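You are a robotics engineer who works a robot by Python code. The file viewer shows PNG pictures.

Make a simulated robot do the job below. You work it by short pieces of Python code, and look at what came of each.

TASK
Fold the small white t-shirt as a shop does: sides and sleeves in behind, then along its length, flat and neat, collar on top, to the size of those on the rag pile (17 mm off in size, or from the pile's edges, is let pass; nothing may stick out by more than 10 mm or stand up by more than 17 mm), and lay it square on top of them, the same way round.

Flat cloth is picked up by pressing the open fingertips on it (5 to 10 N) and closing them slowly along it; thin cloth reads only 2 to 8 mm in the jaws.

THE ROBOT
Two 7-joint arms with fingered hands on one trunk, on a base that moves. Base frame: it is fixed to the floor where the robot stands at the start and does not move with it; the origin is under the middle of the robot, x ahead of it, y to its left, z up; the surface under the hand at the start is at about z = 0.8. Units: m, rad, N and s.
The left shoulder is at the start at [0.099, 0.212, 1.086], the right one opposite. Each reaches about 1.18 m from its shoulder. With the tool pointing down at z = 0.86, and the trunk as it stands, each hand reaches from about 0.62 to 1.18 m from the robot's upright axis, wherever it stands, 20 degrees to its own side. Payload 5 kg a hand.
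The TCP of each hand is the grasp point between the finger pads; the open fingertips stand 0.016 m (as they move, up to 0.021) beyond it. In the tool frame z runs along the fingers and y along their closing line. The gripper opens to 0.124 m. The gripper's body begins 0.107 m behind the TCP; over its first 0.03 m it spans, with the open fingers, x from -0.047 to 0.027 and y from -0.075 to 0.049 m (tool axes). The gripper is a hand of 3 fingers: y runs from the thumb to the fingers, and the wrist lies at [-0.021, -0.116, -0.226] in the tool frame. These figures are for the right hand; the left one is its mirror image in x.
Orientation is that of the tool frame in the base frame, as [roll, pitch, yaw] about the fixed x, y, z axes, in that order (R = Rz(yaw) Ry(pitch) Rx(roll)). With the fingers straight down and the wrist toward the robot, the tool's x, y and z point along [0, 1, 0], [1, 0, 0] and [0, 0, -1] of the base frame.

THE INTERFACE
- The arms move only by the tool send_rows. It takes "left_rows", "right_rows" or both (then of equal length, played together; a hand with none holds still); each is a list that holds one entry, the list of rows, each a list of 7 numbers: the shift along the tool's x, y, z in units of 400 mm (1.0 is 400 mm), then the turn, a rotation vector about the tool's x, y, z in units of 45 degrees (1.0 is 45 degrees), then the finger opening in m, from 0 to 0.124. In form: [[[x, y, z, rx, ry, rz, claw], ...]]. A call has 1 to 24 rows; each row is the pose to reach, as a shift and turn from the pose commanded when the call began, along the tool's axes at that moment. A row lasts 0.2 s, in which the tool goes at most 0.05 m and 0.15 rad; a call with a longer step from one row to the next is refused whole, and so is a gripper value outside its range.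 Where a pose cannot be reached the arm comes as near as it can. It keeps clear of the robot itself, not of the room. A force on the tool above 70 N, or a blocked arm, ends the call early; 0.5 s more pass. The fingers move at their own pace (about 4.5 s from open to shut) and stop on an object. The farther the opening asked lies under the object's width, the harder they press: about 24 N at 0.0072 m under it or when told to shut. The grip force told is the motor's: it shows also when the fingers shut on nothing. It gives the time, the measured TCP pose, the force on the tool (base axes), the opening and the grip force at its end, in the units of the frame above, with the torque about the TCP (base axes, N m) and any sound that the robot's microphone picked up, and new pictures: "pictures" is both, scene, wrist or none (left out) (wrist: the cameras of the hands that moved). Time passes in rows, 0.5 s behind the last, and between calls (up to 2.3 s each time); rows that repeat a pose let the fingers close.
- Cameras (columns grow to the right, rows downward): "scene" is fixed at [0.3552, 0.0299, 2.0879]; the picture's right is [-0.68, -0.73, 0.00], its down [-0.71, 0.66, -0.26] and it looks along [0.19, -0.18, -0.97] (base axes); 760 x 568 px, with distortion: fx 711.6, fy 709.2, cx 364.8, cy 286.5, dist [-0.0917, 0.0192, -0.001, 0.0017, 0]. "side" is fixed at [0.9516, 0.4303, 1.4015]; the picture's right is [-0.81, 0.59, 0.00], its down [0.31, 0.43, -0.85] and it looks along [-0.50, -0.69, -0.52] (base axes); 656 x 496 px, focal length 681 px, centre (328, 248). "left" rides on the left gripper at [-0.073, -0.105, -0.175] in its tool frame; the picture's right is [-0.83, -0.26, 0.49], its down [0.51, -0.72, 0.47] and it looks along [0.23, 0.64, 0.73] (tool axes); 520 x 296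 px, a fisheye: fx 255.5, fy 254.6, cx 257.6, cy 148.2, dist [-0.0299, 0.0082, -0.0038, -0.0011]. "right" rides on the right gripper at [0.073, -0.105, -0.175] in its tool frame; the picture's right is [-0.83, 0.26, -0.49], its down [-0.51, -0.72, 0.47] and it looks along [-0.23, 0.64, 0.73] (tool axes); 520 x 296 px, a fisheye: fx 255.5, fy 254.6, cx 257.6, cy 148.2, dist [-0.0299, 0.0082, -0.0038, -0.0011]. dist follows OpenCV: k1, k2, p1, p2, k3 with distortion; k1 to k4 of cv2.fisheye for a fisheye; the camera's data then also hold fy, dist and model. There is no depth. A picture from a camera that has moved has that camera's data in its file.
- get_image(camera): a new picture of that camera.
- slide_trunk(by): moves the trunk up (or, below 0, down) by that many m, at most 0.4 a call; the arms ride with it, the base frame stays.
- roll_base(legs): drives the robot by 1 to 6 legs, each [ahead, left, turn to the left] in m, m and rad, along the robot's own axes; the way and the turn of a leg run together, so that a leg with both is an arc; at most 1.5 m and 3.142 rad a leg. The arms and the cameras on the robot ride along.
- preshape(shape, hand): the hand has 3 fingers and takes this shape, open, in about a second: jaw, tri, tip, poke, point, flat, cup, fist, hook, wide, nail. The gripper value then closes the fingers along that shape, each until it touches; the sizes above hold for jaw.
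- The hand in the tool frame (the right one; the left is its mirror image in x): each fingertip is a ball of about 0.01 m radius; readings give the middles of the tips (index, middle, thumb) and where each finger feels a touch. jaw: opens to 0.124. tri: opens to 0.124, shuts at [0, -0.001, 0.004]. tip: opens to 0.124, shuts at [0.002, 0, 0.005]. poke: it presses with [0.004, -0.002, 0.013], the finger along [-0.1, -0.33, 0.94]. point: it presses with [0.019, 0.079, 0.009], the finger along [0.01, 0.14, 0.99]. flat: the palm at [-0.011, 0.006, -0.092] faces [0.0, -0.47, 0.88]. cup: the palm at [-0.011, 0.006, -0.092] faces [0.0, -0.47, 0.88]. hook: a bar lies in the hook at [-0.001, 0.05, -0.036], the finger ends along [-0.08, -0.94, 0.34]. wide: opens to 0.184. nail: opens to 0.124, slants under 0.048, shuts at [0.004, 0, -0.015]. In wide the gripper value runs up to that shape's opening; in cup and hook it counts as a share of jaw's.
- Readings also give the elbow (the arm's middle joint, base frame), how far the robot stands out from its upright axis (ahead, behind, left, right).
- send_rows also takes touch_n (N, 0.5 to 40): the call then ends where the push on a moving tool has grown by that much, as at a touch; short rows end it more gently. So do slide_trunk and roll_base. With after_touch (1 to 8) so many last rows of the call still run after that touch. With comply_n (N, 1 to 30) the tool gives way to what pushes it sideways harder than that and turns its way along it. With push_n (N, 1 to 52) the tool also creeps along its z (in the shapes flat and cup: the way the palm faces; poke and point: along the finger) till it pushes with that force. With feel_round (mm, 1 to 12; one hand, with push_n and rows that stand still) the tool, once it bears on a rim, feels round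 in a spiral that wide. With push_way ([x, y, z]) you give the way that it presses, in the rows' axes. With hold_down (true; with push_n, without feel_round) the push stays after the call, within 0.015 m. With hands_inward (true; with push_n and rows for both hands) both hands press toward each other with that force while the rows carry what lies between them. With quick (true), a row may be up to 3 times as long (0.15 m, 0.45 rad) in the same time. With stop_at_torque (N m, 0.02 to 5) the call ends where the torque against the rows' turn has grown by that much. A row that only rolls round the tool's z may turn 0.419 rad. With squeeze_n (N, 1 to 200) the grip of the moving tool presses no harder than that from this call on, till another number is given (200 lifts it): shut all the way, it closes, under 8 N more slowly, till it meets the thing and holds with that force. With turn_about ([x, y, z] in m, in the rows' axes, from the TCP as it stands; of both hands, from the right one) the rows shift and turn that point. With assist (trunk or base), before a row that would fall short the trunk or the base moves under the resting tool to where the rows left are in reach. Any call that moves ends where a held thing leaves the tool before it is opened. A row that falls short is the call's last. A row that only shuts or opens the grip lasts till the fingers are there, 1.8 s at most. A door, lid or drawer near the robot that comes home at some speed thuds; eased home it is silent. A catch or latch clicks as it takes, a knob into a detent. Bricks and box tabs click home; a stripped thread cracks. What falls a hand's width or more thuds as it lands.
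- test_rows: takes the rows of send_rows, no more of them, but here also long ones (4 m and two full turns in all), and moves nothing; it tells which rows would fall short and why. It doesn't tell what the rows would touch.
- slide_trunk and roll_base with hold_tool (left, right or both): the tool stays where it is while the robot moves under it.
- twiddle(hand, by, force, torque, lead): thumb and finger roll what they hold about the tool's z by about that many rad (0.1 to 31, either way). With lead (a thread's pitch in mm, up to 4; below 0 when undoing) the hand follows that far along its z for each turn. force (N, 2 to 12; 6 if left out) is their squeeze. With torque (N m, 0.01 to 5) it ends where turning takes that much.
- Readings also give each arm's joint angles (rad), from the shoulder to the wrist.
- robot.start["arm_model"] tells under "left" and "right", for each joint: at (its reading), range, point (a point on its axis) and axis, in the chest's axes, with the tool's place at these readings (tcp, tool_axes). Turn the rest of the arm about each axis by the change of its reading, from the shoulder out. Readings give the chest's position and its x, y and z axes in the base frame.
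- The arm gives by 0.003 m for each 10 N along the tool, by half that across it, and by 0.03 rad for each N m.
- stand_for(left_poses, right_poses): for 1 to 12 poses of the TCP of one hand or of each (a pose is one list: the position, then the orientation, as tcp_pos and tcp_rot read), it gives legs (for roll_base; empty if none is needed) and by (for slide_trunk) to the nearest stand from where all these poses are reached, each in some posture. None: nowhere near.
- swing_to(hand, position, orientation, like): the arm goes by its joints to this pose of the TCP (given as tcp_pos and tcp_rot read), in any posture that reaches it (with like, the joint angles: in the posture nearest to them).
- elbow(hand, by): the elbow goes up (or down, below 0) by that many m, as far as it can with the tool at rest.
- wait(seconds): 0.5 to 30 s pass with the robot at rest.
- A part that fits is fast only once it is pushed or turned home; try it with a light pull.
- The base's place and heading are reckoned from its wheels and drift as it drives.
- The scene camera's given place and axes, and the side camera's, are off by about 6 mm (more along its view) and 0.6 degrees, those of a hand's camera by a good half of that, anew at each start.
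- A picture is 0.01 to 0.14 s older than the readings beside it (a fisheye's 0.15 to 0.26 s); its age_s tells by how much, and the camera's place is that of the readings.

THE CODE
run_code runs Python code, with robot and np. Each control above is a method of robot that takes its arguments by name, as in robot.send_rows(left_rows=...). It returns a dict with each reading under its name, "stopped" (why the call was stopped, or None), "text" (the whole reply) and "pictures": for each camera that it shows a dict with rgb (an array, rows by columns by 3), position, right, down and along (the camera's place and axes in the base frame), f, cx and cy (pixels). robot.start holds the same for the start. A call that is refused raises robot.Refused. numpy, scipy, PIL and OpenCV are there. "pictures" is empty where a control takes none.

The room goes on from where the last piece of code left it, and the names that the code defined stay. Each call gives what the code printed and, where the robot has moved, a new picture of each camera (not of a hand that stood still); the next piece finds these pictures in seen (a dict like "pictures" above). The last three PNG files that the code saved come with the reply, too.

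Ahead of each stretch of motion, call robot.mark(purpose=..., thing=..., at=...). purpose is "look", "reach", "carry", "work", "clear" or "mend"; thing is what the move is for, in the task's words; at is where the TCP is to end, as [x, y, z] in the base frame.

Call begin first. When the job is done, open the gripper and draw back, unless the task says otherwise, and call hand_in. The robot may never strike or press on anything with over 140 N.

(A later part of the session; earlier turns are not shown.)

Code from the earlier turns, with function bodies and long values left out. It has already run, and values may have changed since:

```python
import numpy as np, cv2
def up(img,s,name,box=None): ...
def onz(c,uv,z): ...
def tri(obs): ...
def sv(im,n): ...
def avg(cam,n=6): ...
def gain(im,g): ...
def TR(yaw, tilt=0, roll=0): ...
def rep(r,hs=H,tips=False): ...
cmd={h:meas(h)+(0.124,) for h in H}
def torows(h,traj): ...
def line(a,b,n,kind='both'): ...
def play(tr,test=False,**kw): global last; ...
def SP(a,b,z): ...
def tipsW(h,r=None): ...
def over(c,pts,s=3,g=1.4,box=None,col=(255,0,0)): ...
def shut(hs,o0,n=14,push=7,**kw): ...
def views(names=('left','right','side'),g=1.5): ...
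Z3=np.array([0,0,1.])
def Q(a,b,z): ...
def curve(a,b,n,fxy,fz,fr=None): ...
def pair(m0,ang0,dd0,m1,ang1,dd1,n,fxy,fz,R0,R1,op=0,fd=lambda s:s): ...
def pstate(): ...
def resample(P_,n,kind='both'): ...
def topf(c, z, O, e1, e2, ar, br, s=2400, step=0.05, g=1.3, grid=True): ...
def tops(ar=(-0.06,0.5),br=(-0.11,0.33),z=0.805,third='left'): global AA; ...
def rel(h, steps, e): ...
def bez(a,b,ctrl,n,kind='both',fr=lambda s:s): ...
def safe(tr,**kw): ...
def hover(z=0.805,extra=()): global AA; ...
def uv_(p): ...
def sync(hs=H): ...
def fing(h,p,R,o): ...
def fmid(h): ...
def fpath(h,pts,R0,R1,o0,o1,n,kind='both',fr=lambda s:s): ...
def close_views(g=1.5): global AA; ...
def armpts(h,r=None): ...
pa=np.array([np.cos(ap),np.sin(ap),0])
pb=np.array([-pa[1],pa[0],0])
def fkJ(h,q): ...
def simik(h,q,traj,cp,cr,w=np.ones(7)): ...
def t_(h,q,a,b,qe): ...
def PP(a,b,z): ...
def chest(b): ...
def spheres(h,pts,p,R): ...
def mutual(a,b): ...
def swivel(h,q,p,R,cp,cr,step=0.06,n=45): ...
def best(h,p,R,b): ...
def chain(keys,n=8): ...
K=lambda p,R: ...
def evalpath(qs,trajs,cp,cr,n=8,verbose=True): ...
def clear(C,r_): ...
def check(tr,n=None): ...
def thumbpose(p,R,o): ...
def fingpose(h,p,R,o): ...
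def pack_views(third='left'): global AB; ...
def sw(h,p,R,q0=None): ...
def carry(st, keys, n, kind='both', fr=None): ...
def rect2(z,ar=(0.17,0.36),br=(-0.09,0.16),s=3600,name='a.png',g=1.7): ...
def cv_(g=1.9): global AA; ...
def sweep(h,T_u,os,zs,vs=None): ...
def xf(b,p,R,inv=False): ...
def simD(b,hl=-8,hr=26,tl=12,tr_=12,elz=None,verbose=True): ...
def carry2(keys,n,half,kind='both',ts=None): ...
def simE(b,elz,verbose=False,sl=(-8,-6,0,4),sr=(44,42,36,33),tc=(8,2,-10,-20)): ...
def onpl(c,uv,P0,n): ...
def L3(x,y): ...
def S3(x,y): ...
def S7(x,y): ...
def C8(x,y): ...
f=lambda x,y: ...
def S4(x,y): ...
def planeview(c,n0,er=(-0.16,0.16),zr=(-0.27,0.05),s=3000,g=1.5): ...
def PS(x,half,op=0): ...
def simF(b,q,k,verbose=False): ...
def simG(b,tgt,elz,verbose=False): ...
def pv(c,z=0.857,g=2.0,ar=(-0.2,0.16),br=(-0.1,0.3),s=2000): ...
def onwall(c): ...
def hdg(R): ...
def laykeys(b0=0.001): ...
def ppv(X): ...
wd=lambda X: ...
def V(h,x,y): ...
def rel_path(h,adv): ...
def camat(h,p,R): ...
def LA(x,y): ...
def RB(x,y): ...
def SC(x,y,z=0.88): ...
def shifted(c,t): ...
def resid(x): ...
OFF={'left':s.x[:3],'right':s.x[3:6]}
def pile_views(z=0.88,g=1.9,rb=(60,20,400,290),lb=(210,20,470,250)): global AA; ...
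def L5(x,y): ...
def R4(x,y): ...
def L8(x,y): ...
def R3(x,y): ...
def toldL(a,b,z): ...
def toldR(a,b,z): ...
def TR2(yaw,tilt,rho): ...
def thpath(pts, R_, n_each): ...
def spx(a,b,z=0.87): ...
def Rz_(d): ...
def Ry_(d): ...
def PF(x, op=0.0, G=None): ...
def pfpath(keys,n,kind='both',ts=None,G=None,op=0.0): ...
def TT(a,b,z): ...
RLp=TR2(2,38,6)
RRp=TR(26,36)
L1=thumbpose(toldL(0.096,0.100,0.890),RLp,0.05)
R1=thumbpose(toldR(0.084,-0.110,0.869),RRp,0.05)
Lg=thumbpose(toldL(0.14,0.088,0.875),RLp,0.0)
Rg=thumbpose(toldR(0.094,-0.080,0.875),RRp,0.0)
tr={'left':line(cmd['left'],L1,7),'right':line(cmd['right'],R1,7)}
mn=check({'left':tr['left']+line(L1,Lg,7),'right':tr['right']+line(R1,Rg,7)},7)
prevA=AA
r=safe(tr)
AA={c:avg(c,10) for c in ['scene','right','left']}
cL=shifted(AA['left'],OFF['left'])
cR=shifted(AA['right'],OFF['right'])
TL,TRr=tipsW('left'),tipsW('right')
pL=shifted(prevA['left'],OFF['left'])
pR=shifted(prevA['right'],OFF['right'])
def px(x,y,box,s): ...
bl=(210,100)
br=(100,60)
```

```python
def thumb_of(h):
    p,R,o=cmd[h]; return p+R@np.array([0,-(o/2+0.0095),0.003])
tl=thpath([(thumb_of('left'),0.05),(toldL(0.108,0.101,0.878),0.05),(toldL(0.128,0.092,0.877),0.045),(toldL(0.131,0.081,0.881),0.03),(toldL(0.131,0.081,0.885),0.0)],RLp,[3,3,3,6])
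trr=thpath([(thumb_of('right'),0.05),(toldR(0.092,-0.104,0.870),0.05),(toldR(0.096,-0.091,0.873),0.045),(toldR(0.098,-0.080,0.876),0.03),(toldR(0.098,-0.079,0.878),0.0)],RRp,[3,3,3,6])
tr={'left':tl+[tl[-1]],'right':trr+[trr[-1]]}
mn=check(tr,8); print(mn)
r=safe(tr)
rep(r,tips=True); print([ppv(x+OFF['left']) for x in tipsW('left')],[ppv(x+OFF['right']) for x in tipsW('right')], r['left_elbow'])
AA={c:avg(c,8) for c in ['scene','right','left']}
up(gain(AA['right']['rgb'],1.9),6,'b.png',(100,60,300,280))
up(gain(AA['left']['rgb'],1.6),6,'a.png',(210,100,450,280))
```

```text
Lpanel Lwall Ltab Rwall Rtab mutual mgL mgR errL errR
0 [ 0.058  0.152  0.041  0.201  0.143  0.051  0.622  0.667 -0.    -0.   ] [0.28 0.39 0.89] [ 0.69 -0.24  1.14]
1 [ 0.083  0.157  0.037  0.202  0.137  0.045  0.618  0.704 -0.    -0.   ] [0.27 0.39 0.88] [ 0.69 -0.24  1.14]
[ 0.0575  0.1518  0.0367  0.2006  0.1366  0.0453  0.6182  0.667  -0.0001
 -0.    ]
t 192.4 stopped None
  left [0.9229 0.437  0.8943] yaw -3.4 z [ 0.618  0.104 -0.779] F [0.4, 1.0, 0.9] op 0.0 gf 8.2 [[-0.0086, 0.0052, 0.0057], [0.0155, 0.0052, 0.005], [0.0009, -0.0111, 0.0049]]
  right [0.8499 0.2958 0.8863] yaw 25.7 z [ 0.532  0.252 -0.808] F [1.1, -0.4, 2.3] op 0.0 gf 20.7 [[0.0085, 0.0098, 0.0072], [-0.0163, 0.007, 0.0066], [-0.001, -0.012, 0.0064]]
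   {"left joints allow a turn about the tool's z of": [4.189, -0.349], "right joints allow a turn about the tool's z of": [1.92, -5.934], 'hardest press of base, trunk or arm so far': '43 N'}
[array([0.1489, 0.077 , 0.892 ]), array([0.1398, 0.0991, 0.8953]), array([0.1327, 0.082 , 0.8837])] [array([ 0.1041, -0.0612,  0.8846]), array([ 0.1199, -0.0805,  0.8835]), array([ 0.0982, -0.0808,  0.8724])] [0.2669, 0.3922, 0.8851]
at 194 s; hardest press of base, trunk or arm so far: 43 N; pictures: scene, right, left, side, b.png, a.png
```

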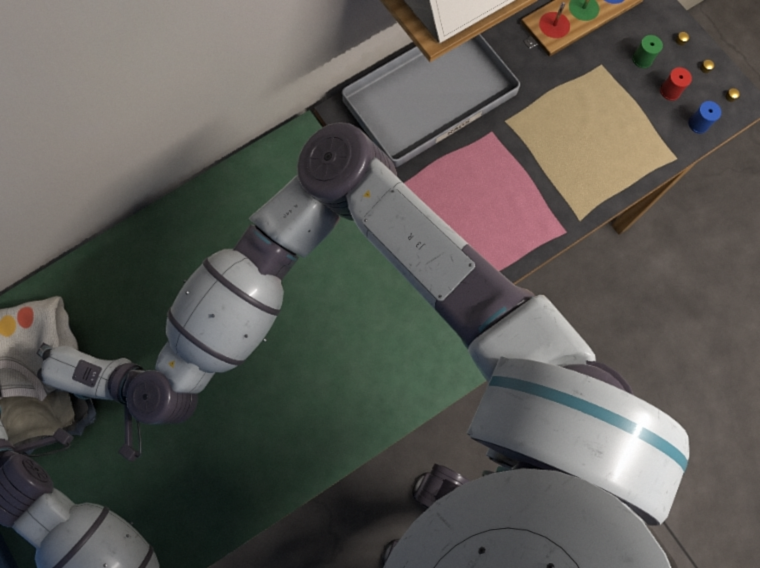

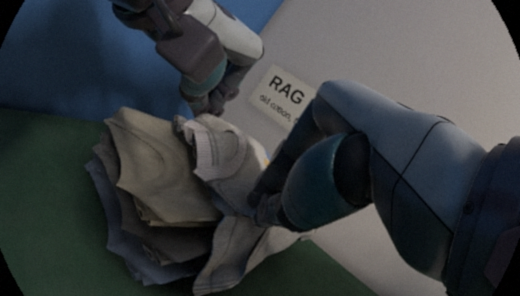

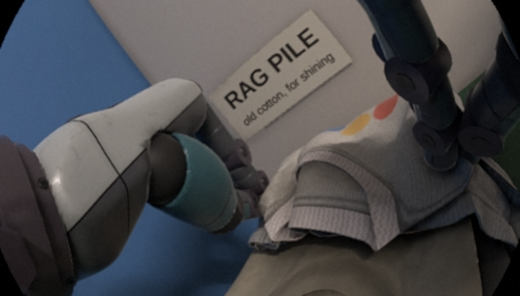

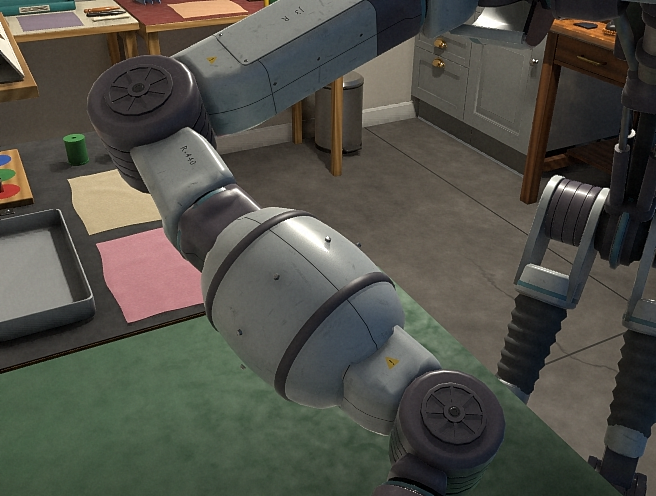

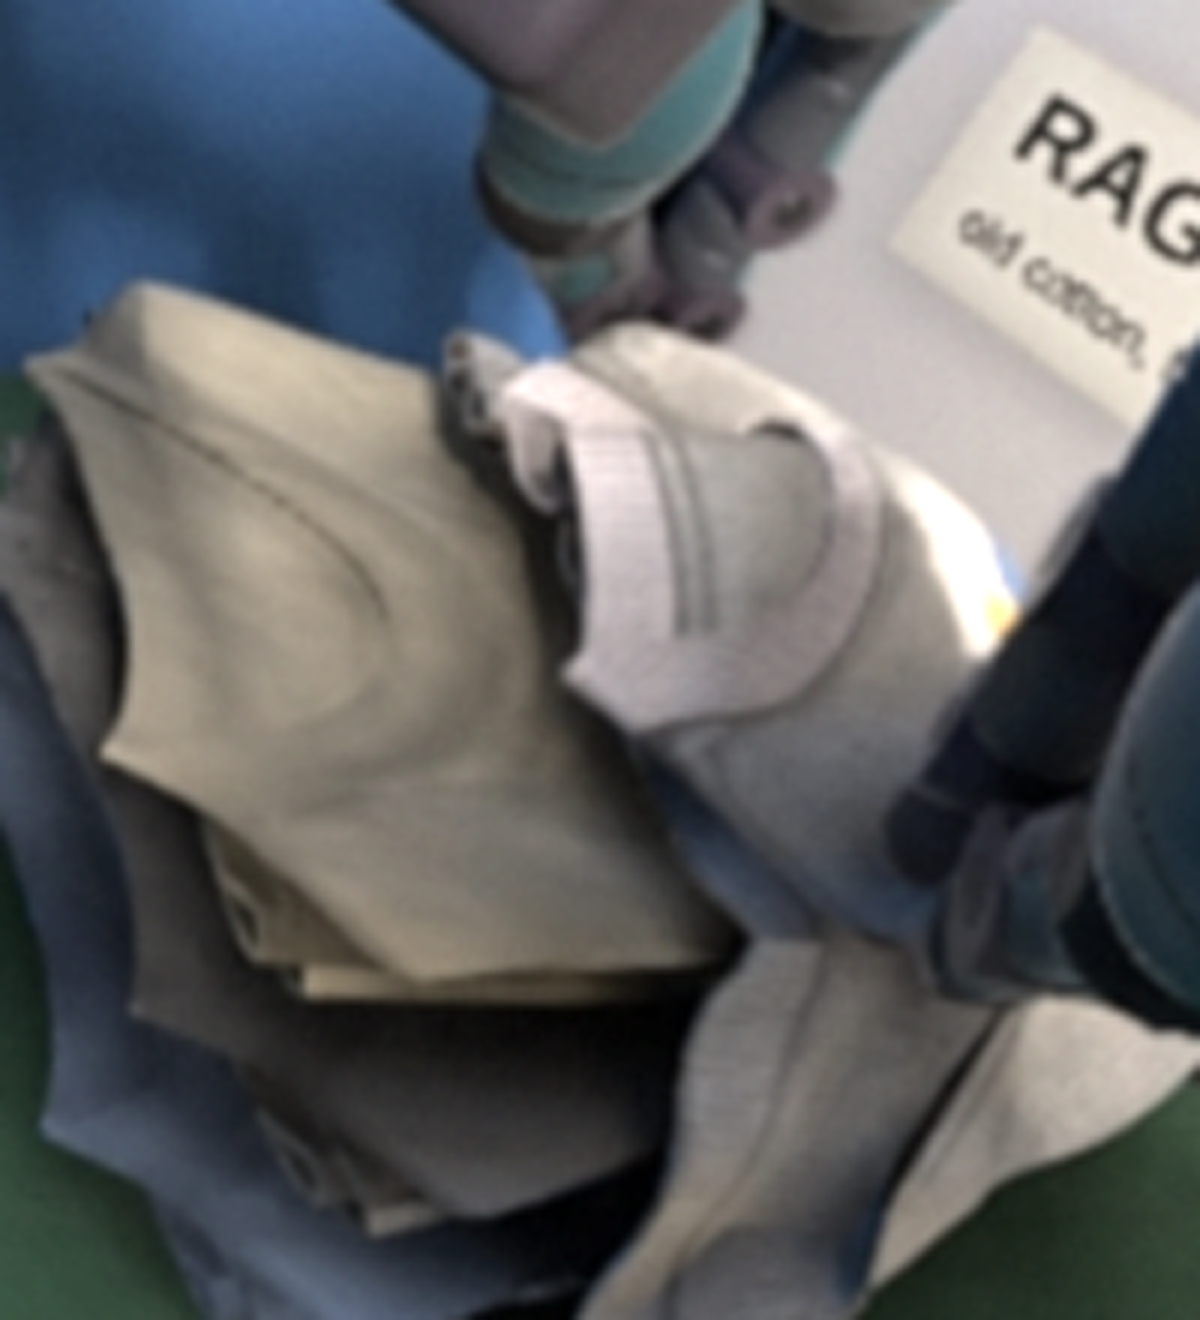

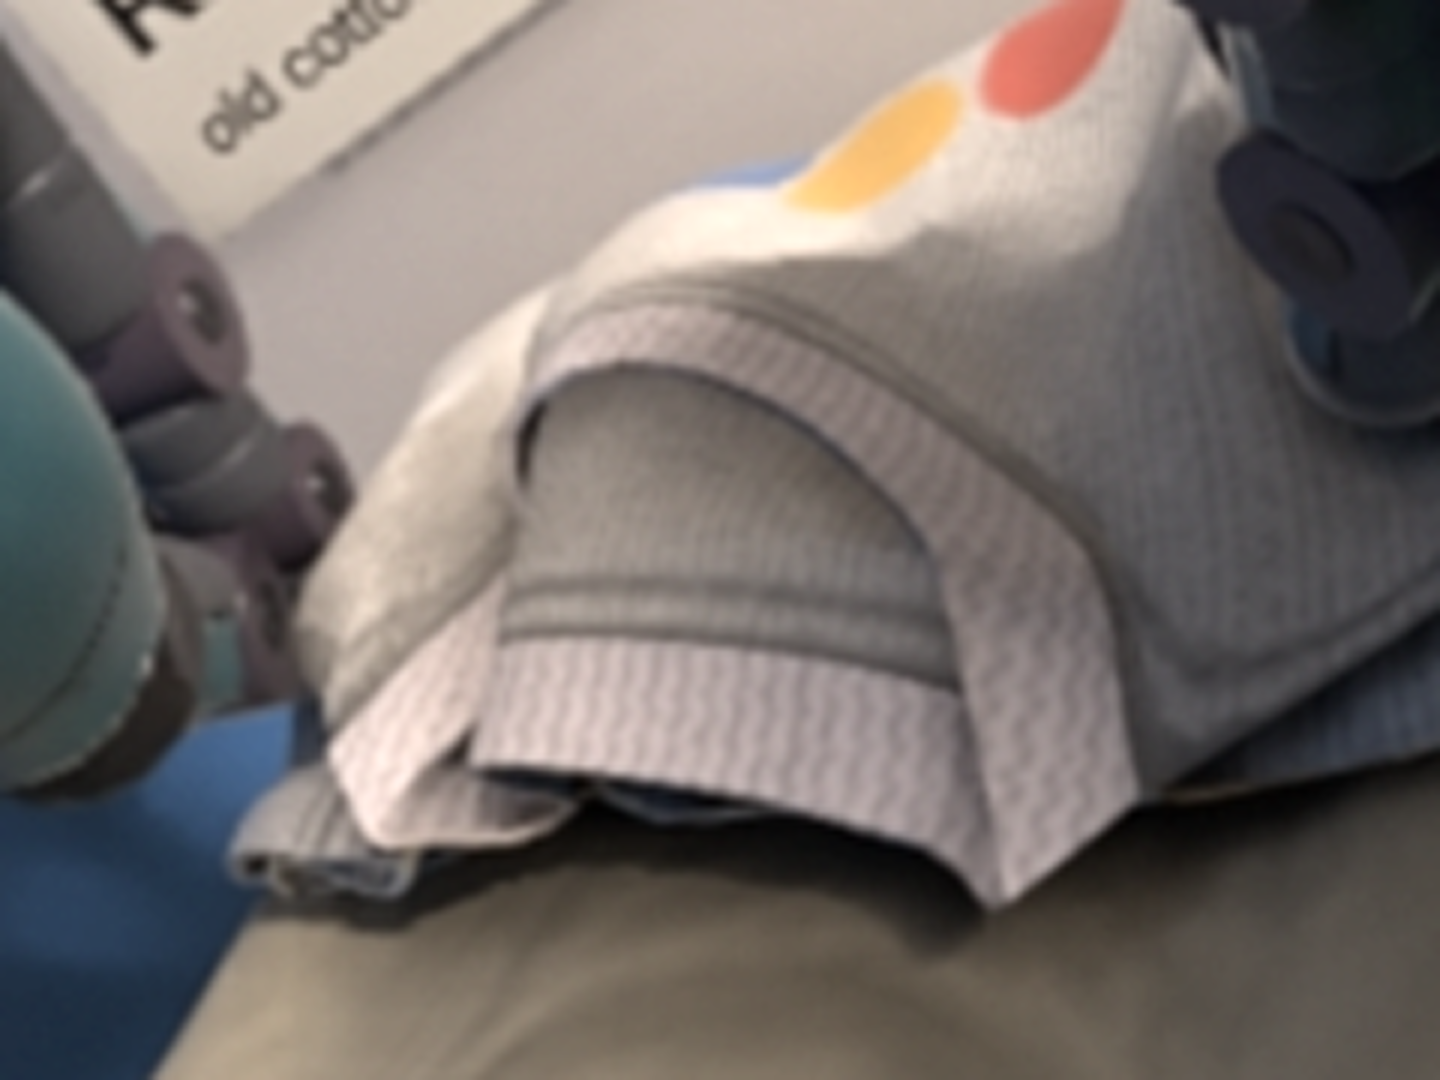

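```python
tl=thpath([(thumb_of('left'),0.0),(toldL(0.115,0.092,0.893),0.022),(toldL(0.082,0.080,0.903),0.045)],RLp,[4,4])
pr=cmd['right']; qr=(pr[0]+0.04*Z3-0.008*pb+0.006*pa,RRp,0.0)
tr={'left':tl,'right':line(pr,qr,8)}
mn=check(tr,8); print(mn)
r=safe(tr)
rep(r,tips=True); print([ppv(x+OFF['left']) for x in tipsW('left')],[ppv(x+OFF['right']) for x in tipsW('right')], r['left_elbow'])
prevA=AA
AA={c:avg(c,8) for c in ['scene','right','left']}
up(gain(AA['right']['rgb'],1.9),6,'b.png',(100,76,300,296))
up(gain(AA['left']['rgb'],1.6),5,'a.png',(210,60,500,280))
```

```text
Lpanel Lwall Ltab Rwall Rtab mutual mgL mgR errL errR
0 [ 0.07   0.17   0.039  0.207  0.14   0.055  0.636  0.644 -0.    -0.   ] [0.25 0.41 0.88] [ 0.69 -0.26  1.16]
[ 0.0697  0.1698  0.0392  0.2069  0.14    0.0546  0.636   0.6442 -0.0001
 -0.0001]
t 198.0 stopped None
  left [0.894  0.4521 0.926 ] yaw -3.4 z [ 0.617  0.104 -0.78 ] F [0.5, 0.9, 0.8] op 0.0394 gf 0.2 [[-0.0093, 0.0298, 0.0054], [0.016, 0.0295, 0.0038], [0.0003, -0.0303, 0.0032]]
  right [0.853  0.2867 0.9252] yaw 25.7 z [ 0.531  0.254 -0.808] F [0.4, -0.6, -0.7] op 0.0 gf 23.8 [[0.0055, 0.0011, 0.0041], [-0.016, 0.0023, 0.0041], [-0.007, -0.0095, 0.0037]]
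   {"left joints allow a turn about the tool's z of": [4.189, -0.524], "right joints allow a turn about the tool's z of": [1.745, -5.934], 'hardest press of base, trunk or arm so far': '43 N'}
[array([0.1353, 0.0862, 0.939 ]), array([0.1251, 0.1091, 0.9429]), array([0.0852, 0.0812, 0.9048])] [array([ 0.106 , -0.0771,  0.9209]), array([ 0.122 , -0.0916,  0.9216]), array([ 0.1087, -0.0922,  0.915 ])] [0.2481, 0.411, 0.8849]
at 198 s; hardest press of base, trunk or arm so far: 43 N; pictures: scene, right, left, side, b.png, a.png
```

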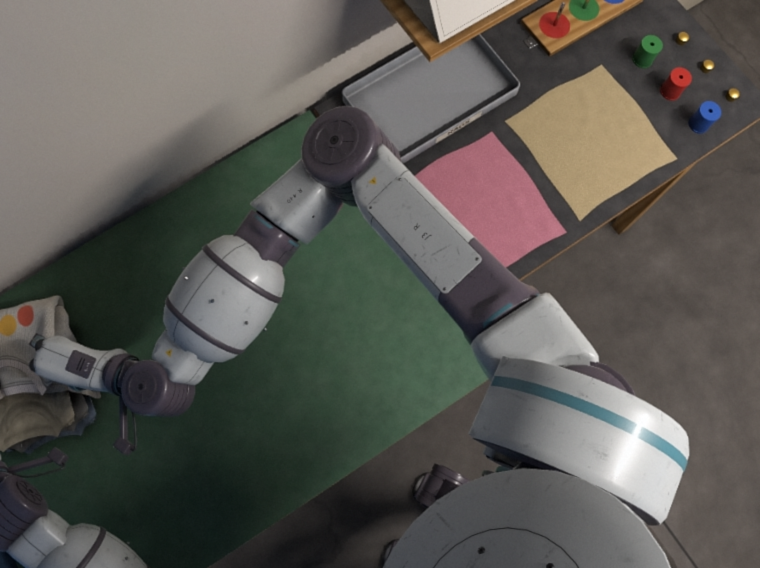

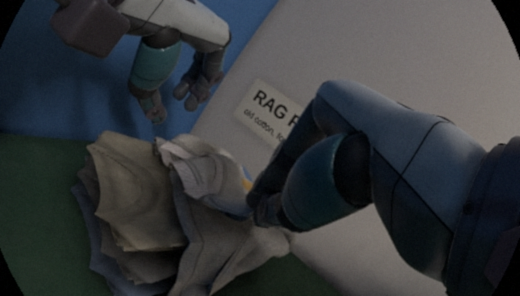

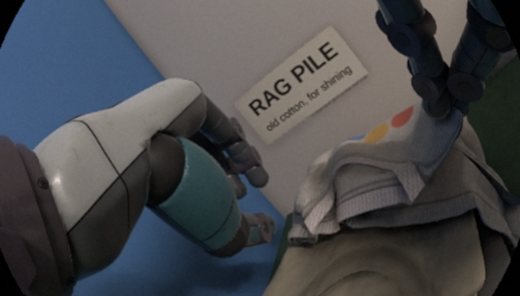

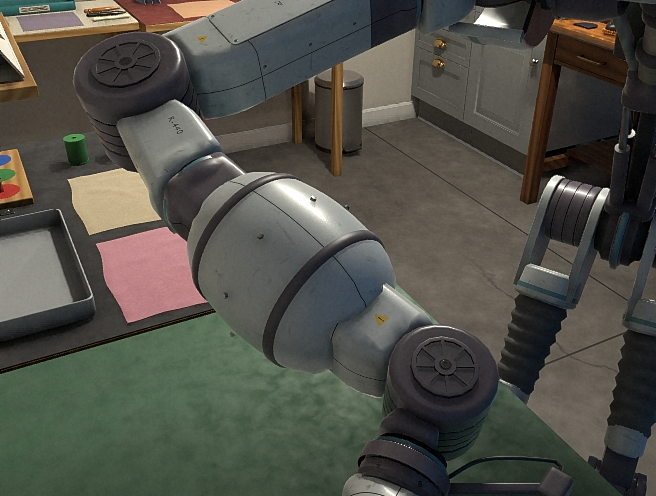

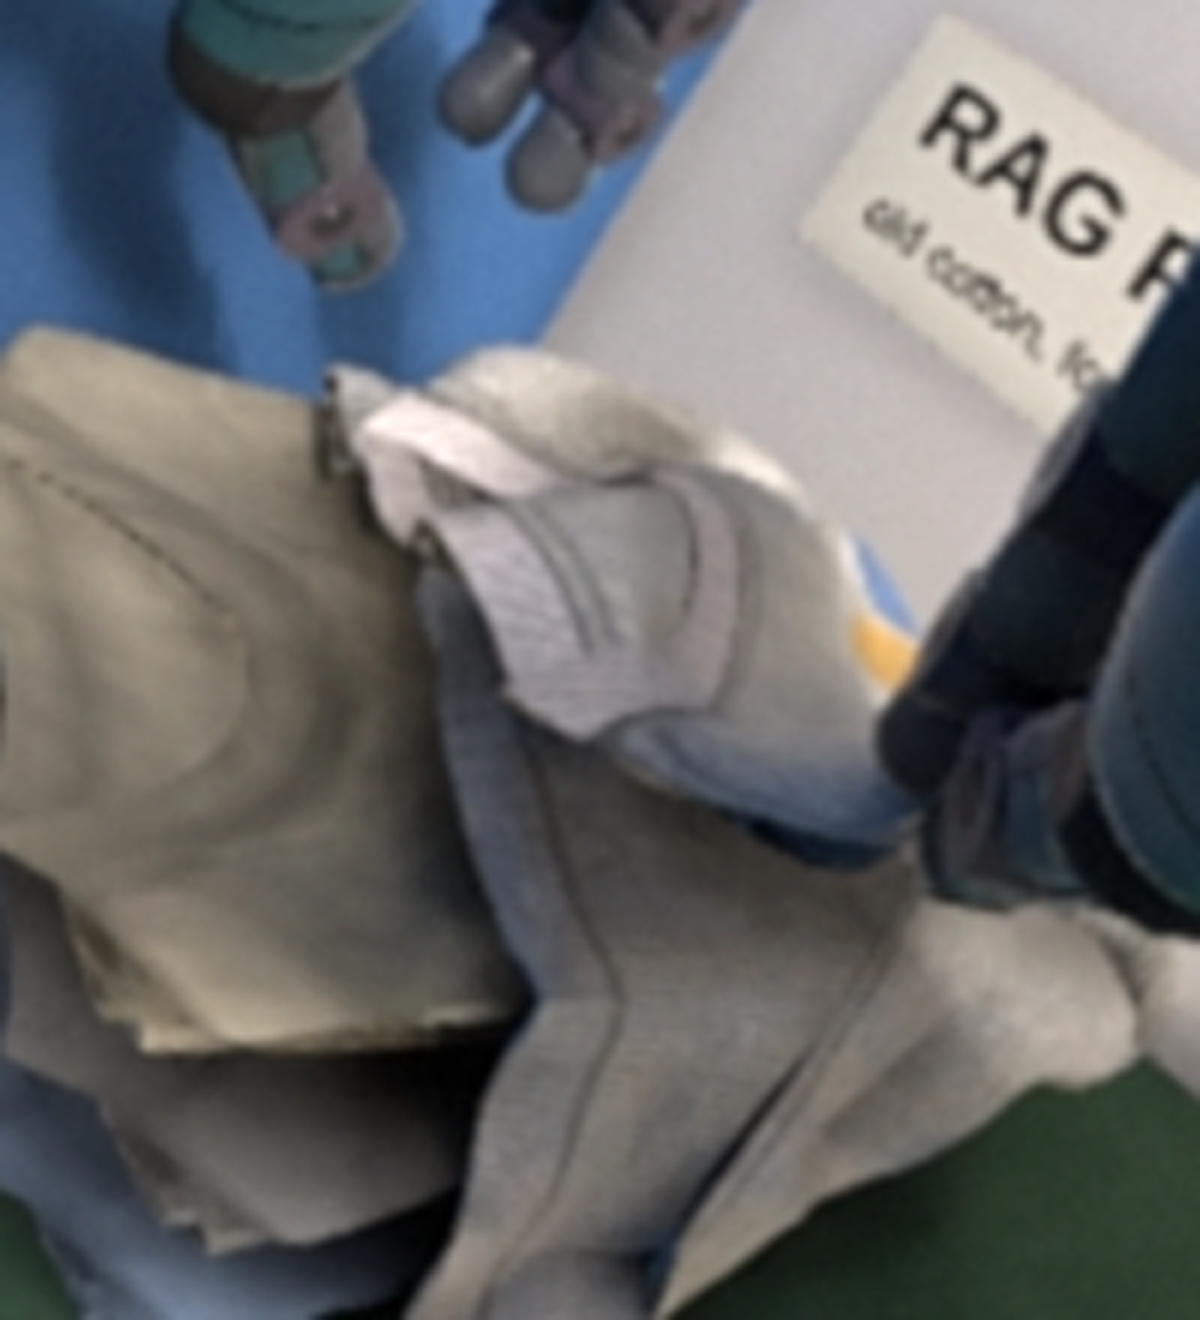

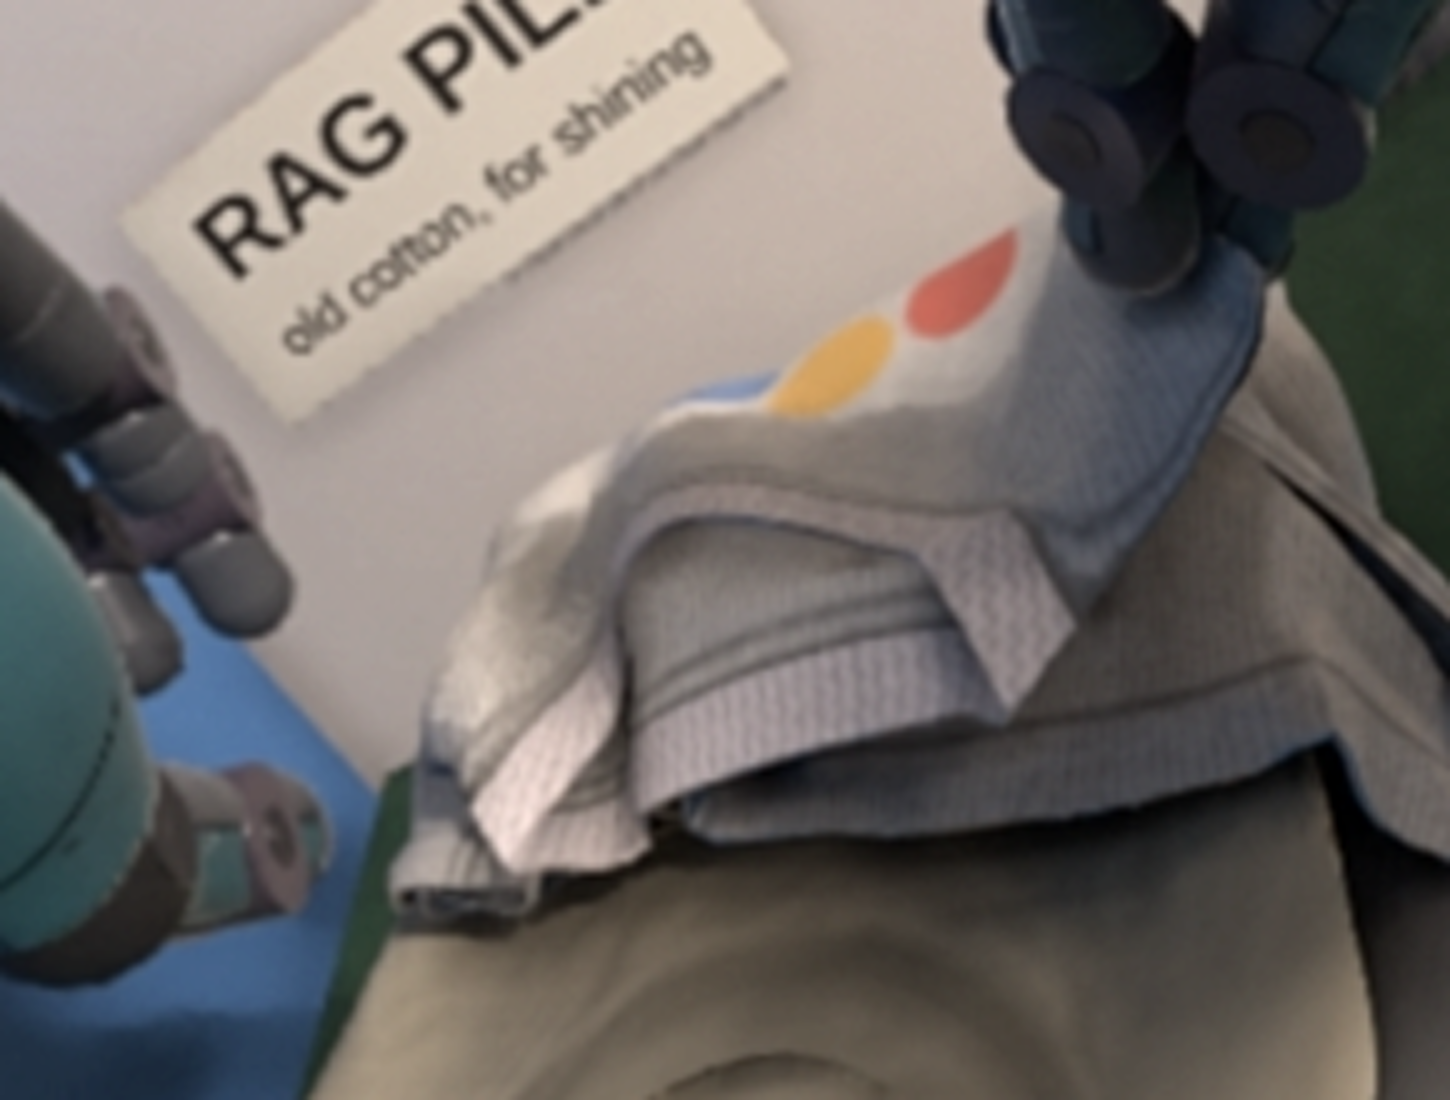

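```python
cS=AA['scene']; cL=shifted(AA['left'],OFF['left']); cR=shifted(AA['right'],OFF['right'])
for n,obs in [('bulge',[(cR,(183.7,134.8)),(cL,(299.5,197.5))]),
              ('junction',[(cR,(167.8,140.8)),(cL,(303.5,220.5))]),
              ('collar tip',[(cR,(159.2,148.8)),(cL,(312.5,233.9))]),
              ('hem corner',[(cR,(155.3,137.5)),(cL,(288.5,237.5))]),
              ('neck ridge',[(cR,px(420,515,(100,76),6)),(cL,px(637,812,(210,60),5))]),
              ('collar tip R',[(cR,px(505,688,(100,76),6)),(cL,px(1008,722,(210,60),5))])]:
    X,e=tri(obs); print(n,ppv(X),e)
print(ppv(onz(cL,(292,243.5),0.858)))
AA={c:avg(c,14) for c in ['scene','right','left']}
up(gain(AA['left']['rgb'],1.9),13,'a.png',(275,170,355,255))
up(gain(AA['right']['rgb'],1.8),13,'b.png',(145,120,230,190))
```

```text
bulge [0.138  0.0723 0.8939] [array([-0.1,  0. ]), array([-0. , -0.1])]
junction [0.1174 0.0704 0.8814] [array([-0.,  0.]), array([-0. , -0.1])]
collar tip [0.1061 0.0639 0.8717] [array([ 0.2, -0.1]), array([0.1, 0.4])]
hem corner [0.1197 0.1008 0.8666] [array([-0.1,  0. ]), array([-0. , -0.1])]
neck ridge [0.1093 0.039  0.872 ] [array([ 0.6, -0.3]), array([0.2, 0.9])]
collar tip R [ 0.0777 -0.0302  0.8875] [array([ 0.1, -0.1]), array([0.1, 0.2])]
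[0.1191 0.1026 0.858 ]
at 198 s; hardest press of base, trunk or arm so far: 43 N; pictures: a.png, b.png
```

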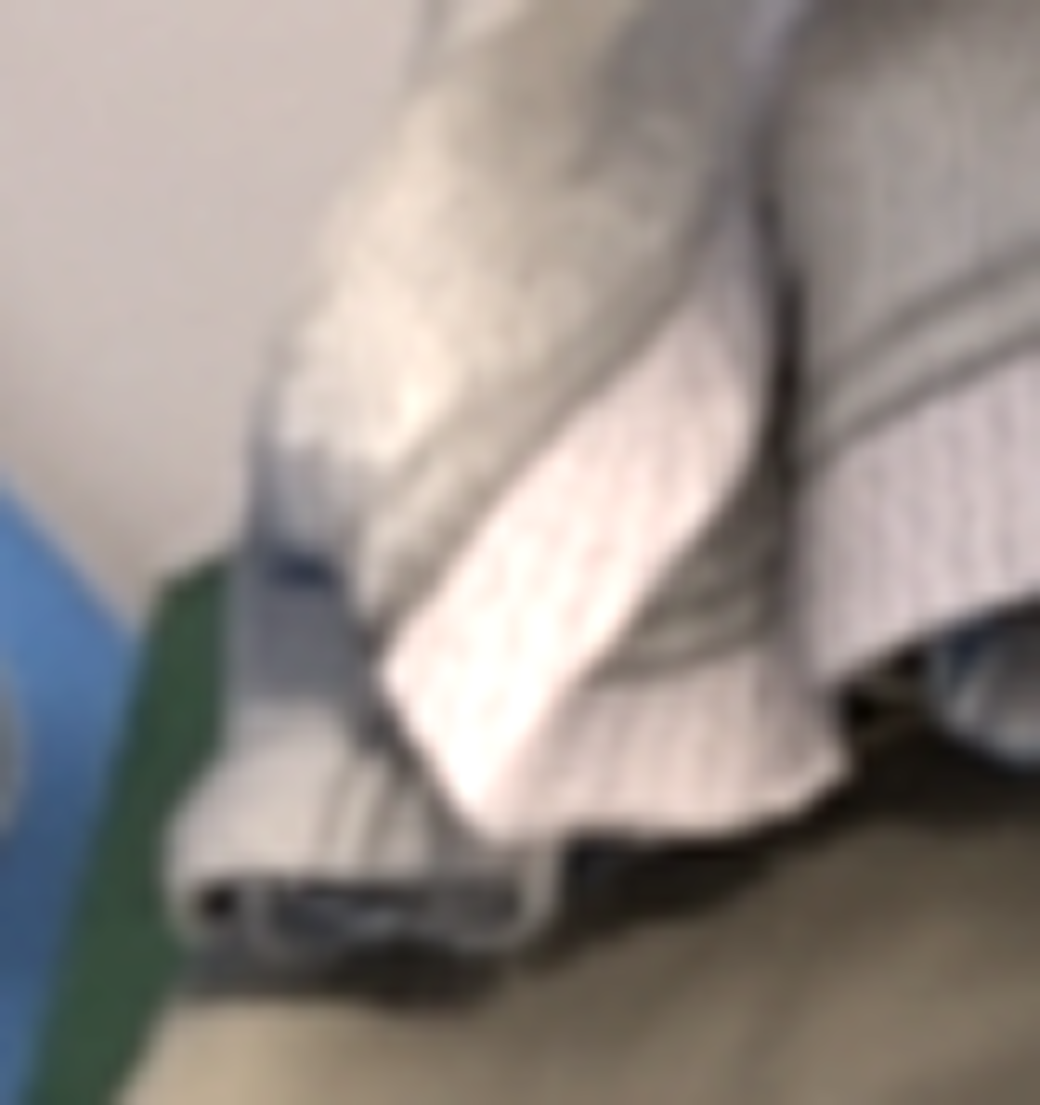

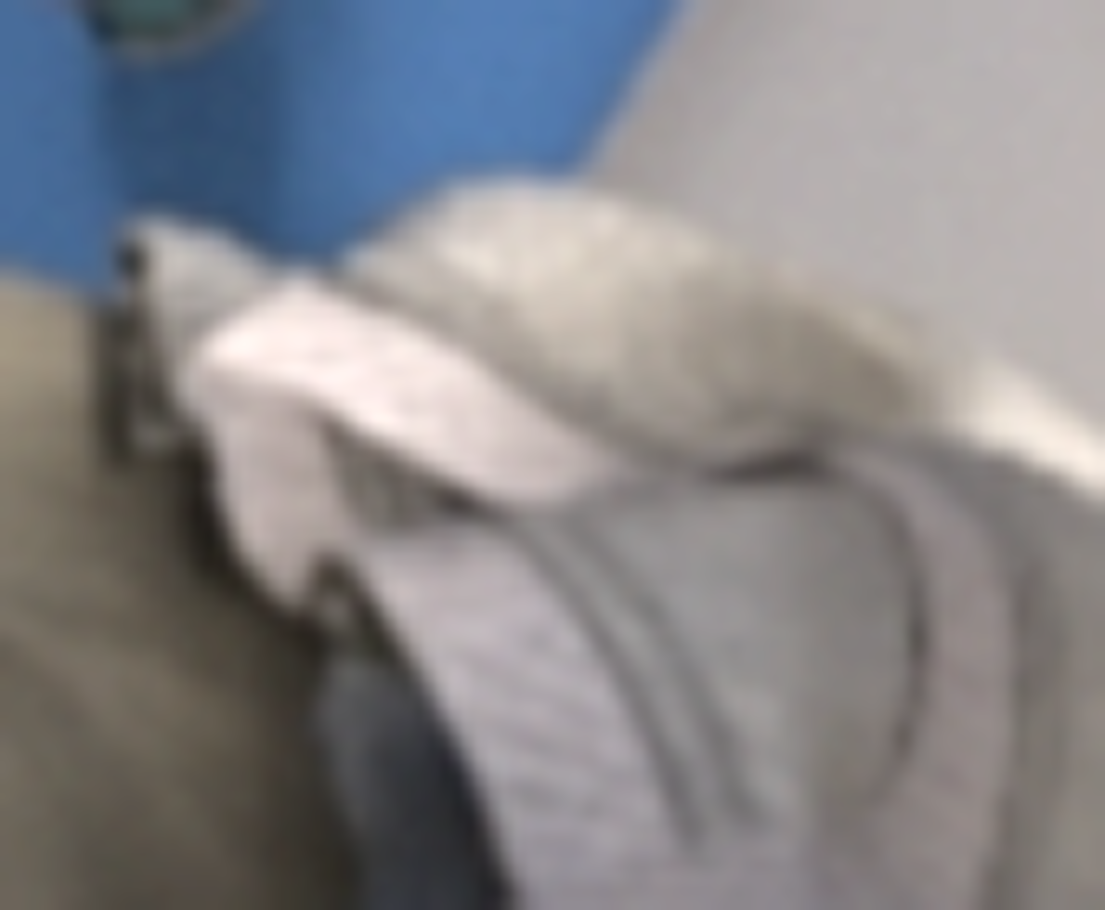

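```python
for yaw,tilt,rho in [(-10,12,12),(-8,15,8),(-5,15,4),(-12,15,14),(-5,18,8),(0,15,0)]:
    R_=TR2(yaw,tilt,rho)
    La=thumbpose(toldL(0.107,0.070,0.905),R_,0.045); Lb=thumbpose(toldL(0.107,0.070,0.881),R_,0.045); Lc=thumbpose(toldL(0.122,0.072,0.884),R_,0.0)
    qr=(cmd['right'][0]-0.012*pb,TR(32,36),0.0)
    tr={'left':line(cmd['left'],La,6)+line(La,Lb,3)+line(Lb,Lc,3),'right':line(cmd['right'],qr,6)+[qr]*6}
    print(yaw,tilt,rho); mn=check(tr,12)
    print([ppv(Lb[0]+OFF['left']+R_@np.array(v)) for v in ([-0.009,0.0325,0.005],[0.0155,0.0325,0.005])])
```

```text
-10 12 12
   Lpanel Lwall Ltab Rwall Rtab mutual mgL mgR errL errR
0 [ 0.074  0.149  0.06   0.207  0.177  0.06   0.675  0.612 -0.002 -0.   ] [0.33 0.44 0.95] [ 0.69 -0.29  1.17]
[array([0.1718, 0.0696, 0.8903]), array([0.1678, 0.0932, 0.8954])]
-8 15 8
   Lpanel Lwall Ltab Rwall Rtab mutual mgL mgR errL errR
0 [ 0.066  0.151  0.06   0.207  0.177  0.067  0.677  0.612 -0.002 -0.   ] [0.32 0.44 0.94] [ 0.69 -0.29  1.17]
[array([0.1711, 0.0719, 0.8943]), array([0.1662, 0.0957, 0.8977])]
-5 15 4
   Lpanel Lwall Ltab Rwall Rtab mutual mgL mgR errL errR
0 [ 0.06   0.151  0.059  0.207  0.177  0.067  0.66   0.612 -0.002 -0.   ] [0.32 0.43 0.94] [ 0.69 -0.29  1.17]
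[array([0.1706, 0.0762, 0.895 ]), array([0.1645, 0.0998, 0.8967])]
-12 15 14
   Lpanel Lwall Ltab Rwall Rtab mutual mgL mgR errL errR
0 [ 0.073  0.152  0.06   0.207  0.177  0.066  0.691  0.612 -0.002 -0.   ] [0.32 0.44 0.94] [ 0.69 -0.29  1.17]
[array([0.1712, 0.0661, 0.8931]), array([0.1681, 0.0897, 0.899 ])]
-5 18 8
   Lpanel Lwall Ltab Rwall Rtab mutual mgL mgR errL errR
0 [ 0.073  0.154  0.058  0.207  0.177  0.065  0.664  0.612 -0.002 -0.   ] [0.31 0.43 0.93] [ 0.69 -0.29  1.17]
[array([0.1702, 0.0746, 0.8975]), array([0.164 , 0.0981, 0.9009])]
0 15 0
   Lpanel Lwall Ltab Rwall Rtab mutual mgL mgR errL errR
0 [ 0.058  0.152  0.058  0.207  0.177  0.067  0.628  0.612 -0.002 -0.   ] [0.33 0.41 0.93] [ 0.69 -0.29  1.17]
[array([0.1695, 0.0826, 0.8957]), array([0.1613, 0.1057, 0.8957])]
at 198 s; hardest press of base, trunk or arm so far: 43 N; pictures: none, as the robot has not moved
```

```python
RLq=TR2(-12,12,8)
La=thumbpose(toldL(0.107,0.072,0.903),RLq,0.045); Lb=thumbpose(toldL(0.108,0.072,0.881),RLq,0.045); Lc=thumbpose(toldL(0.122,0.072,0.884),RLq,0.0)
qr=(cmd['right'][0]-0.008*pb,TR(30,34),0.0)
tl=bez(cmd['left'],Lb,[La[0]+0.01*Z3,La[0]],10,fr=lambda s:min(1,1.4*s))+line(Lb,Lc,11,'lin')+[Lc]
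tr={'left':tl,'right':line(cmd['right'],qr,8)+[qr]*14}
mn=check(tr,11); print(mn)
robot.mark(purpose='mend',thing='small white t-shirt',at=list(map(float,Lc[0])))
r=safe(tr)
rep(r,tips=True); print([ppv(x+OFF['left']) for x in tipsW('left')],[ppv(x+OFF['right']) for x in tipsW('right')], r['left_elbow'])
AA={c:avg(c,8) for c in ['scene','right','left']}
up(gain(AA['right']['rgb'],1.9),6,'b.png',(100,76,300,296))
up(gain(AA['left']['rgb'],1.6),5,'a.png',(210,20,500,260))
```

```text
Lpanel Lwall Ltab Rwall Rtab mutual mgL mgR errL errR
0 [ 0.056  0.147  0.059  0.207  0.177  0.064  0.685  0.623 -0.002 -0.   ] [0.34 0.44 0.96] [ 0.69 -0.28  1.17]
1 [ 0.056  0.149  0.099  0.207  0.18   0.07   0.692  0.623 -0.    -0.   ] [0.33 0.45 0.95] [ 0.69 -0.28  1.17]
[ 0.0557  0.1474  0.0588  0.2067  0.1769  0.0642  0.6845  0.6231 -0.0016
 -0.0001]
t 203.6 stopped None
  left [0.9141 0.4304 0.8898] yaw -14.2 z [ 0.24   0.09  -0.967] F [0.7, 0.1, 1.3] op 0.0051 gf 24.2 [[-0.008, 0.0138, 0.0053], [0.0156, 0.0057, 0.0007], [0.0004, -0.0063, 0.0014]]
  right [0.85   0.2787 0.9255] yaw 29.5 z [ 0.489  0.276 -0.827] F [0.3, -0.2, -0.6] op 0.0 gf 23.6 [[0.0055, 0.0011, 0.0041], [-0.016, 0.0023, 0.0041], [-0.007, -0.0095, 0.0037]]
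   {"left joints allow a turn about the tool's z of": [1.92, -0.873], "right joints allow a turn about the tool's z of": [1.92, -5.934], 'hardest press of base, trunk or arm so far': '43 N'}
[array([0.1481, 0.0672, 0.8864]), array([0.1364, 0.0889, 0.8925]), array([0.1268, 0.073 , 0.8871])] [array([ 0.1054, -0.0859,  0.9211]), array([ 0.1223, -0.0992,  0.9218]), array([ 0.1089, -0.1008,  0.9155])] [0.332, 0.444, 0.9538]
at 204 s; hardest press of base, trunk or arm so far: 43 N; pictures: scene, right, left, side, b.png, a.png
```

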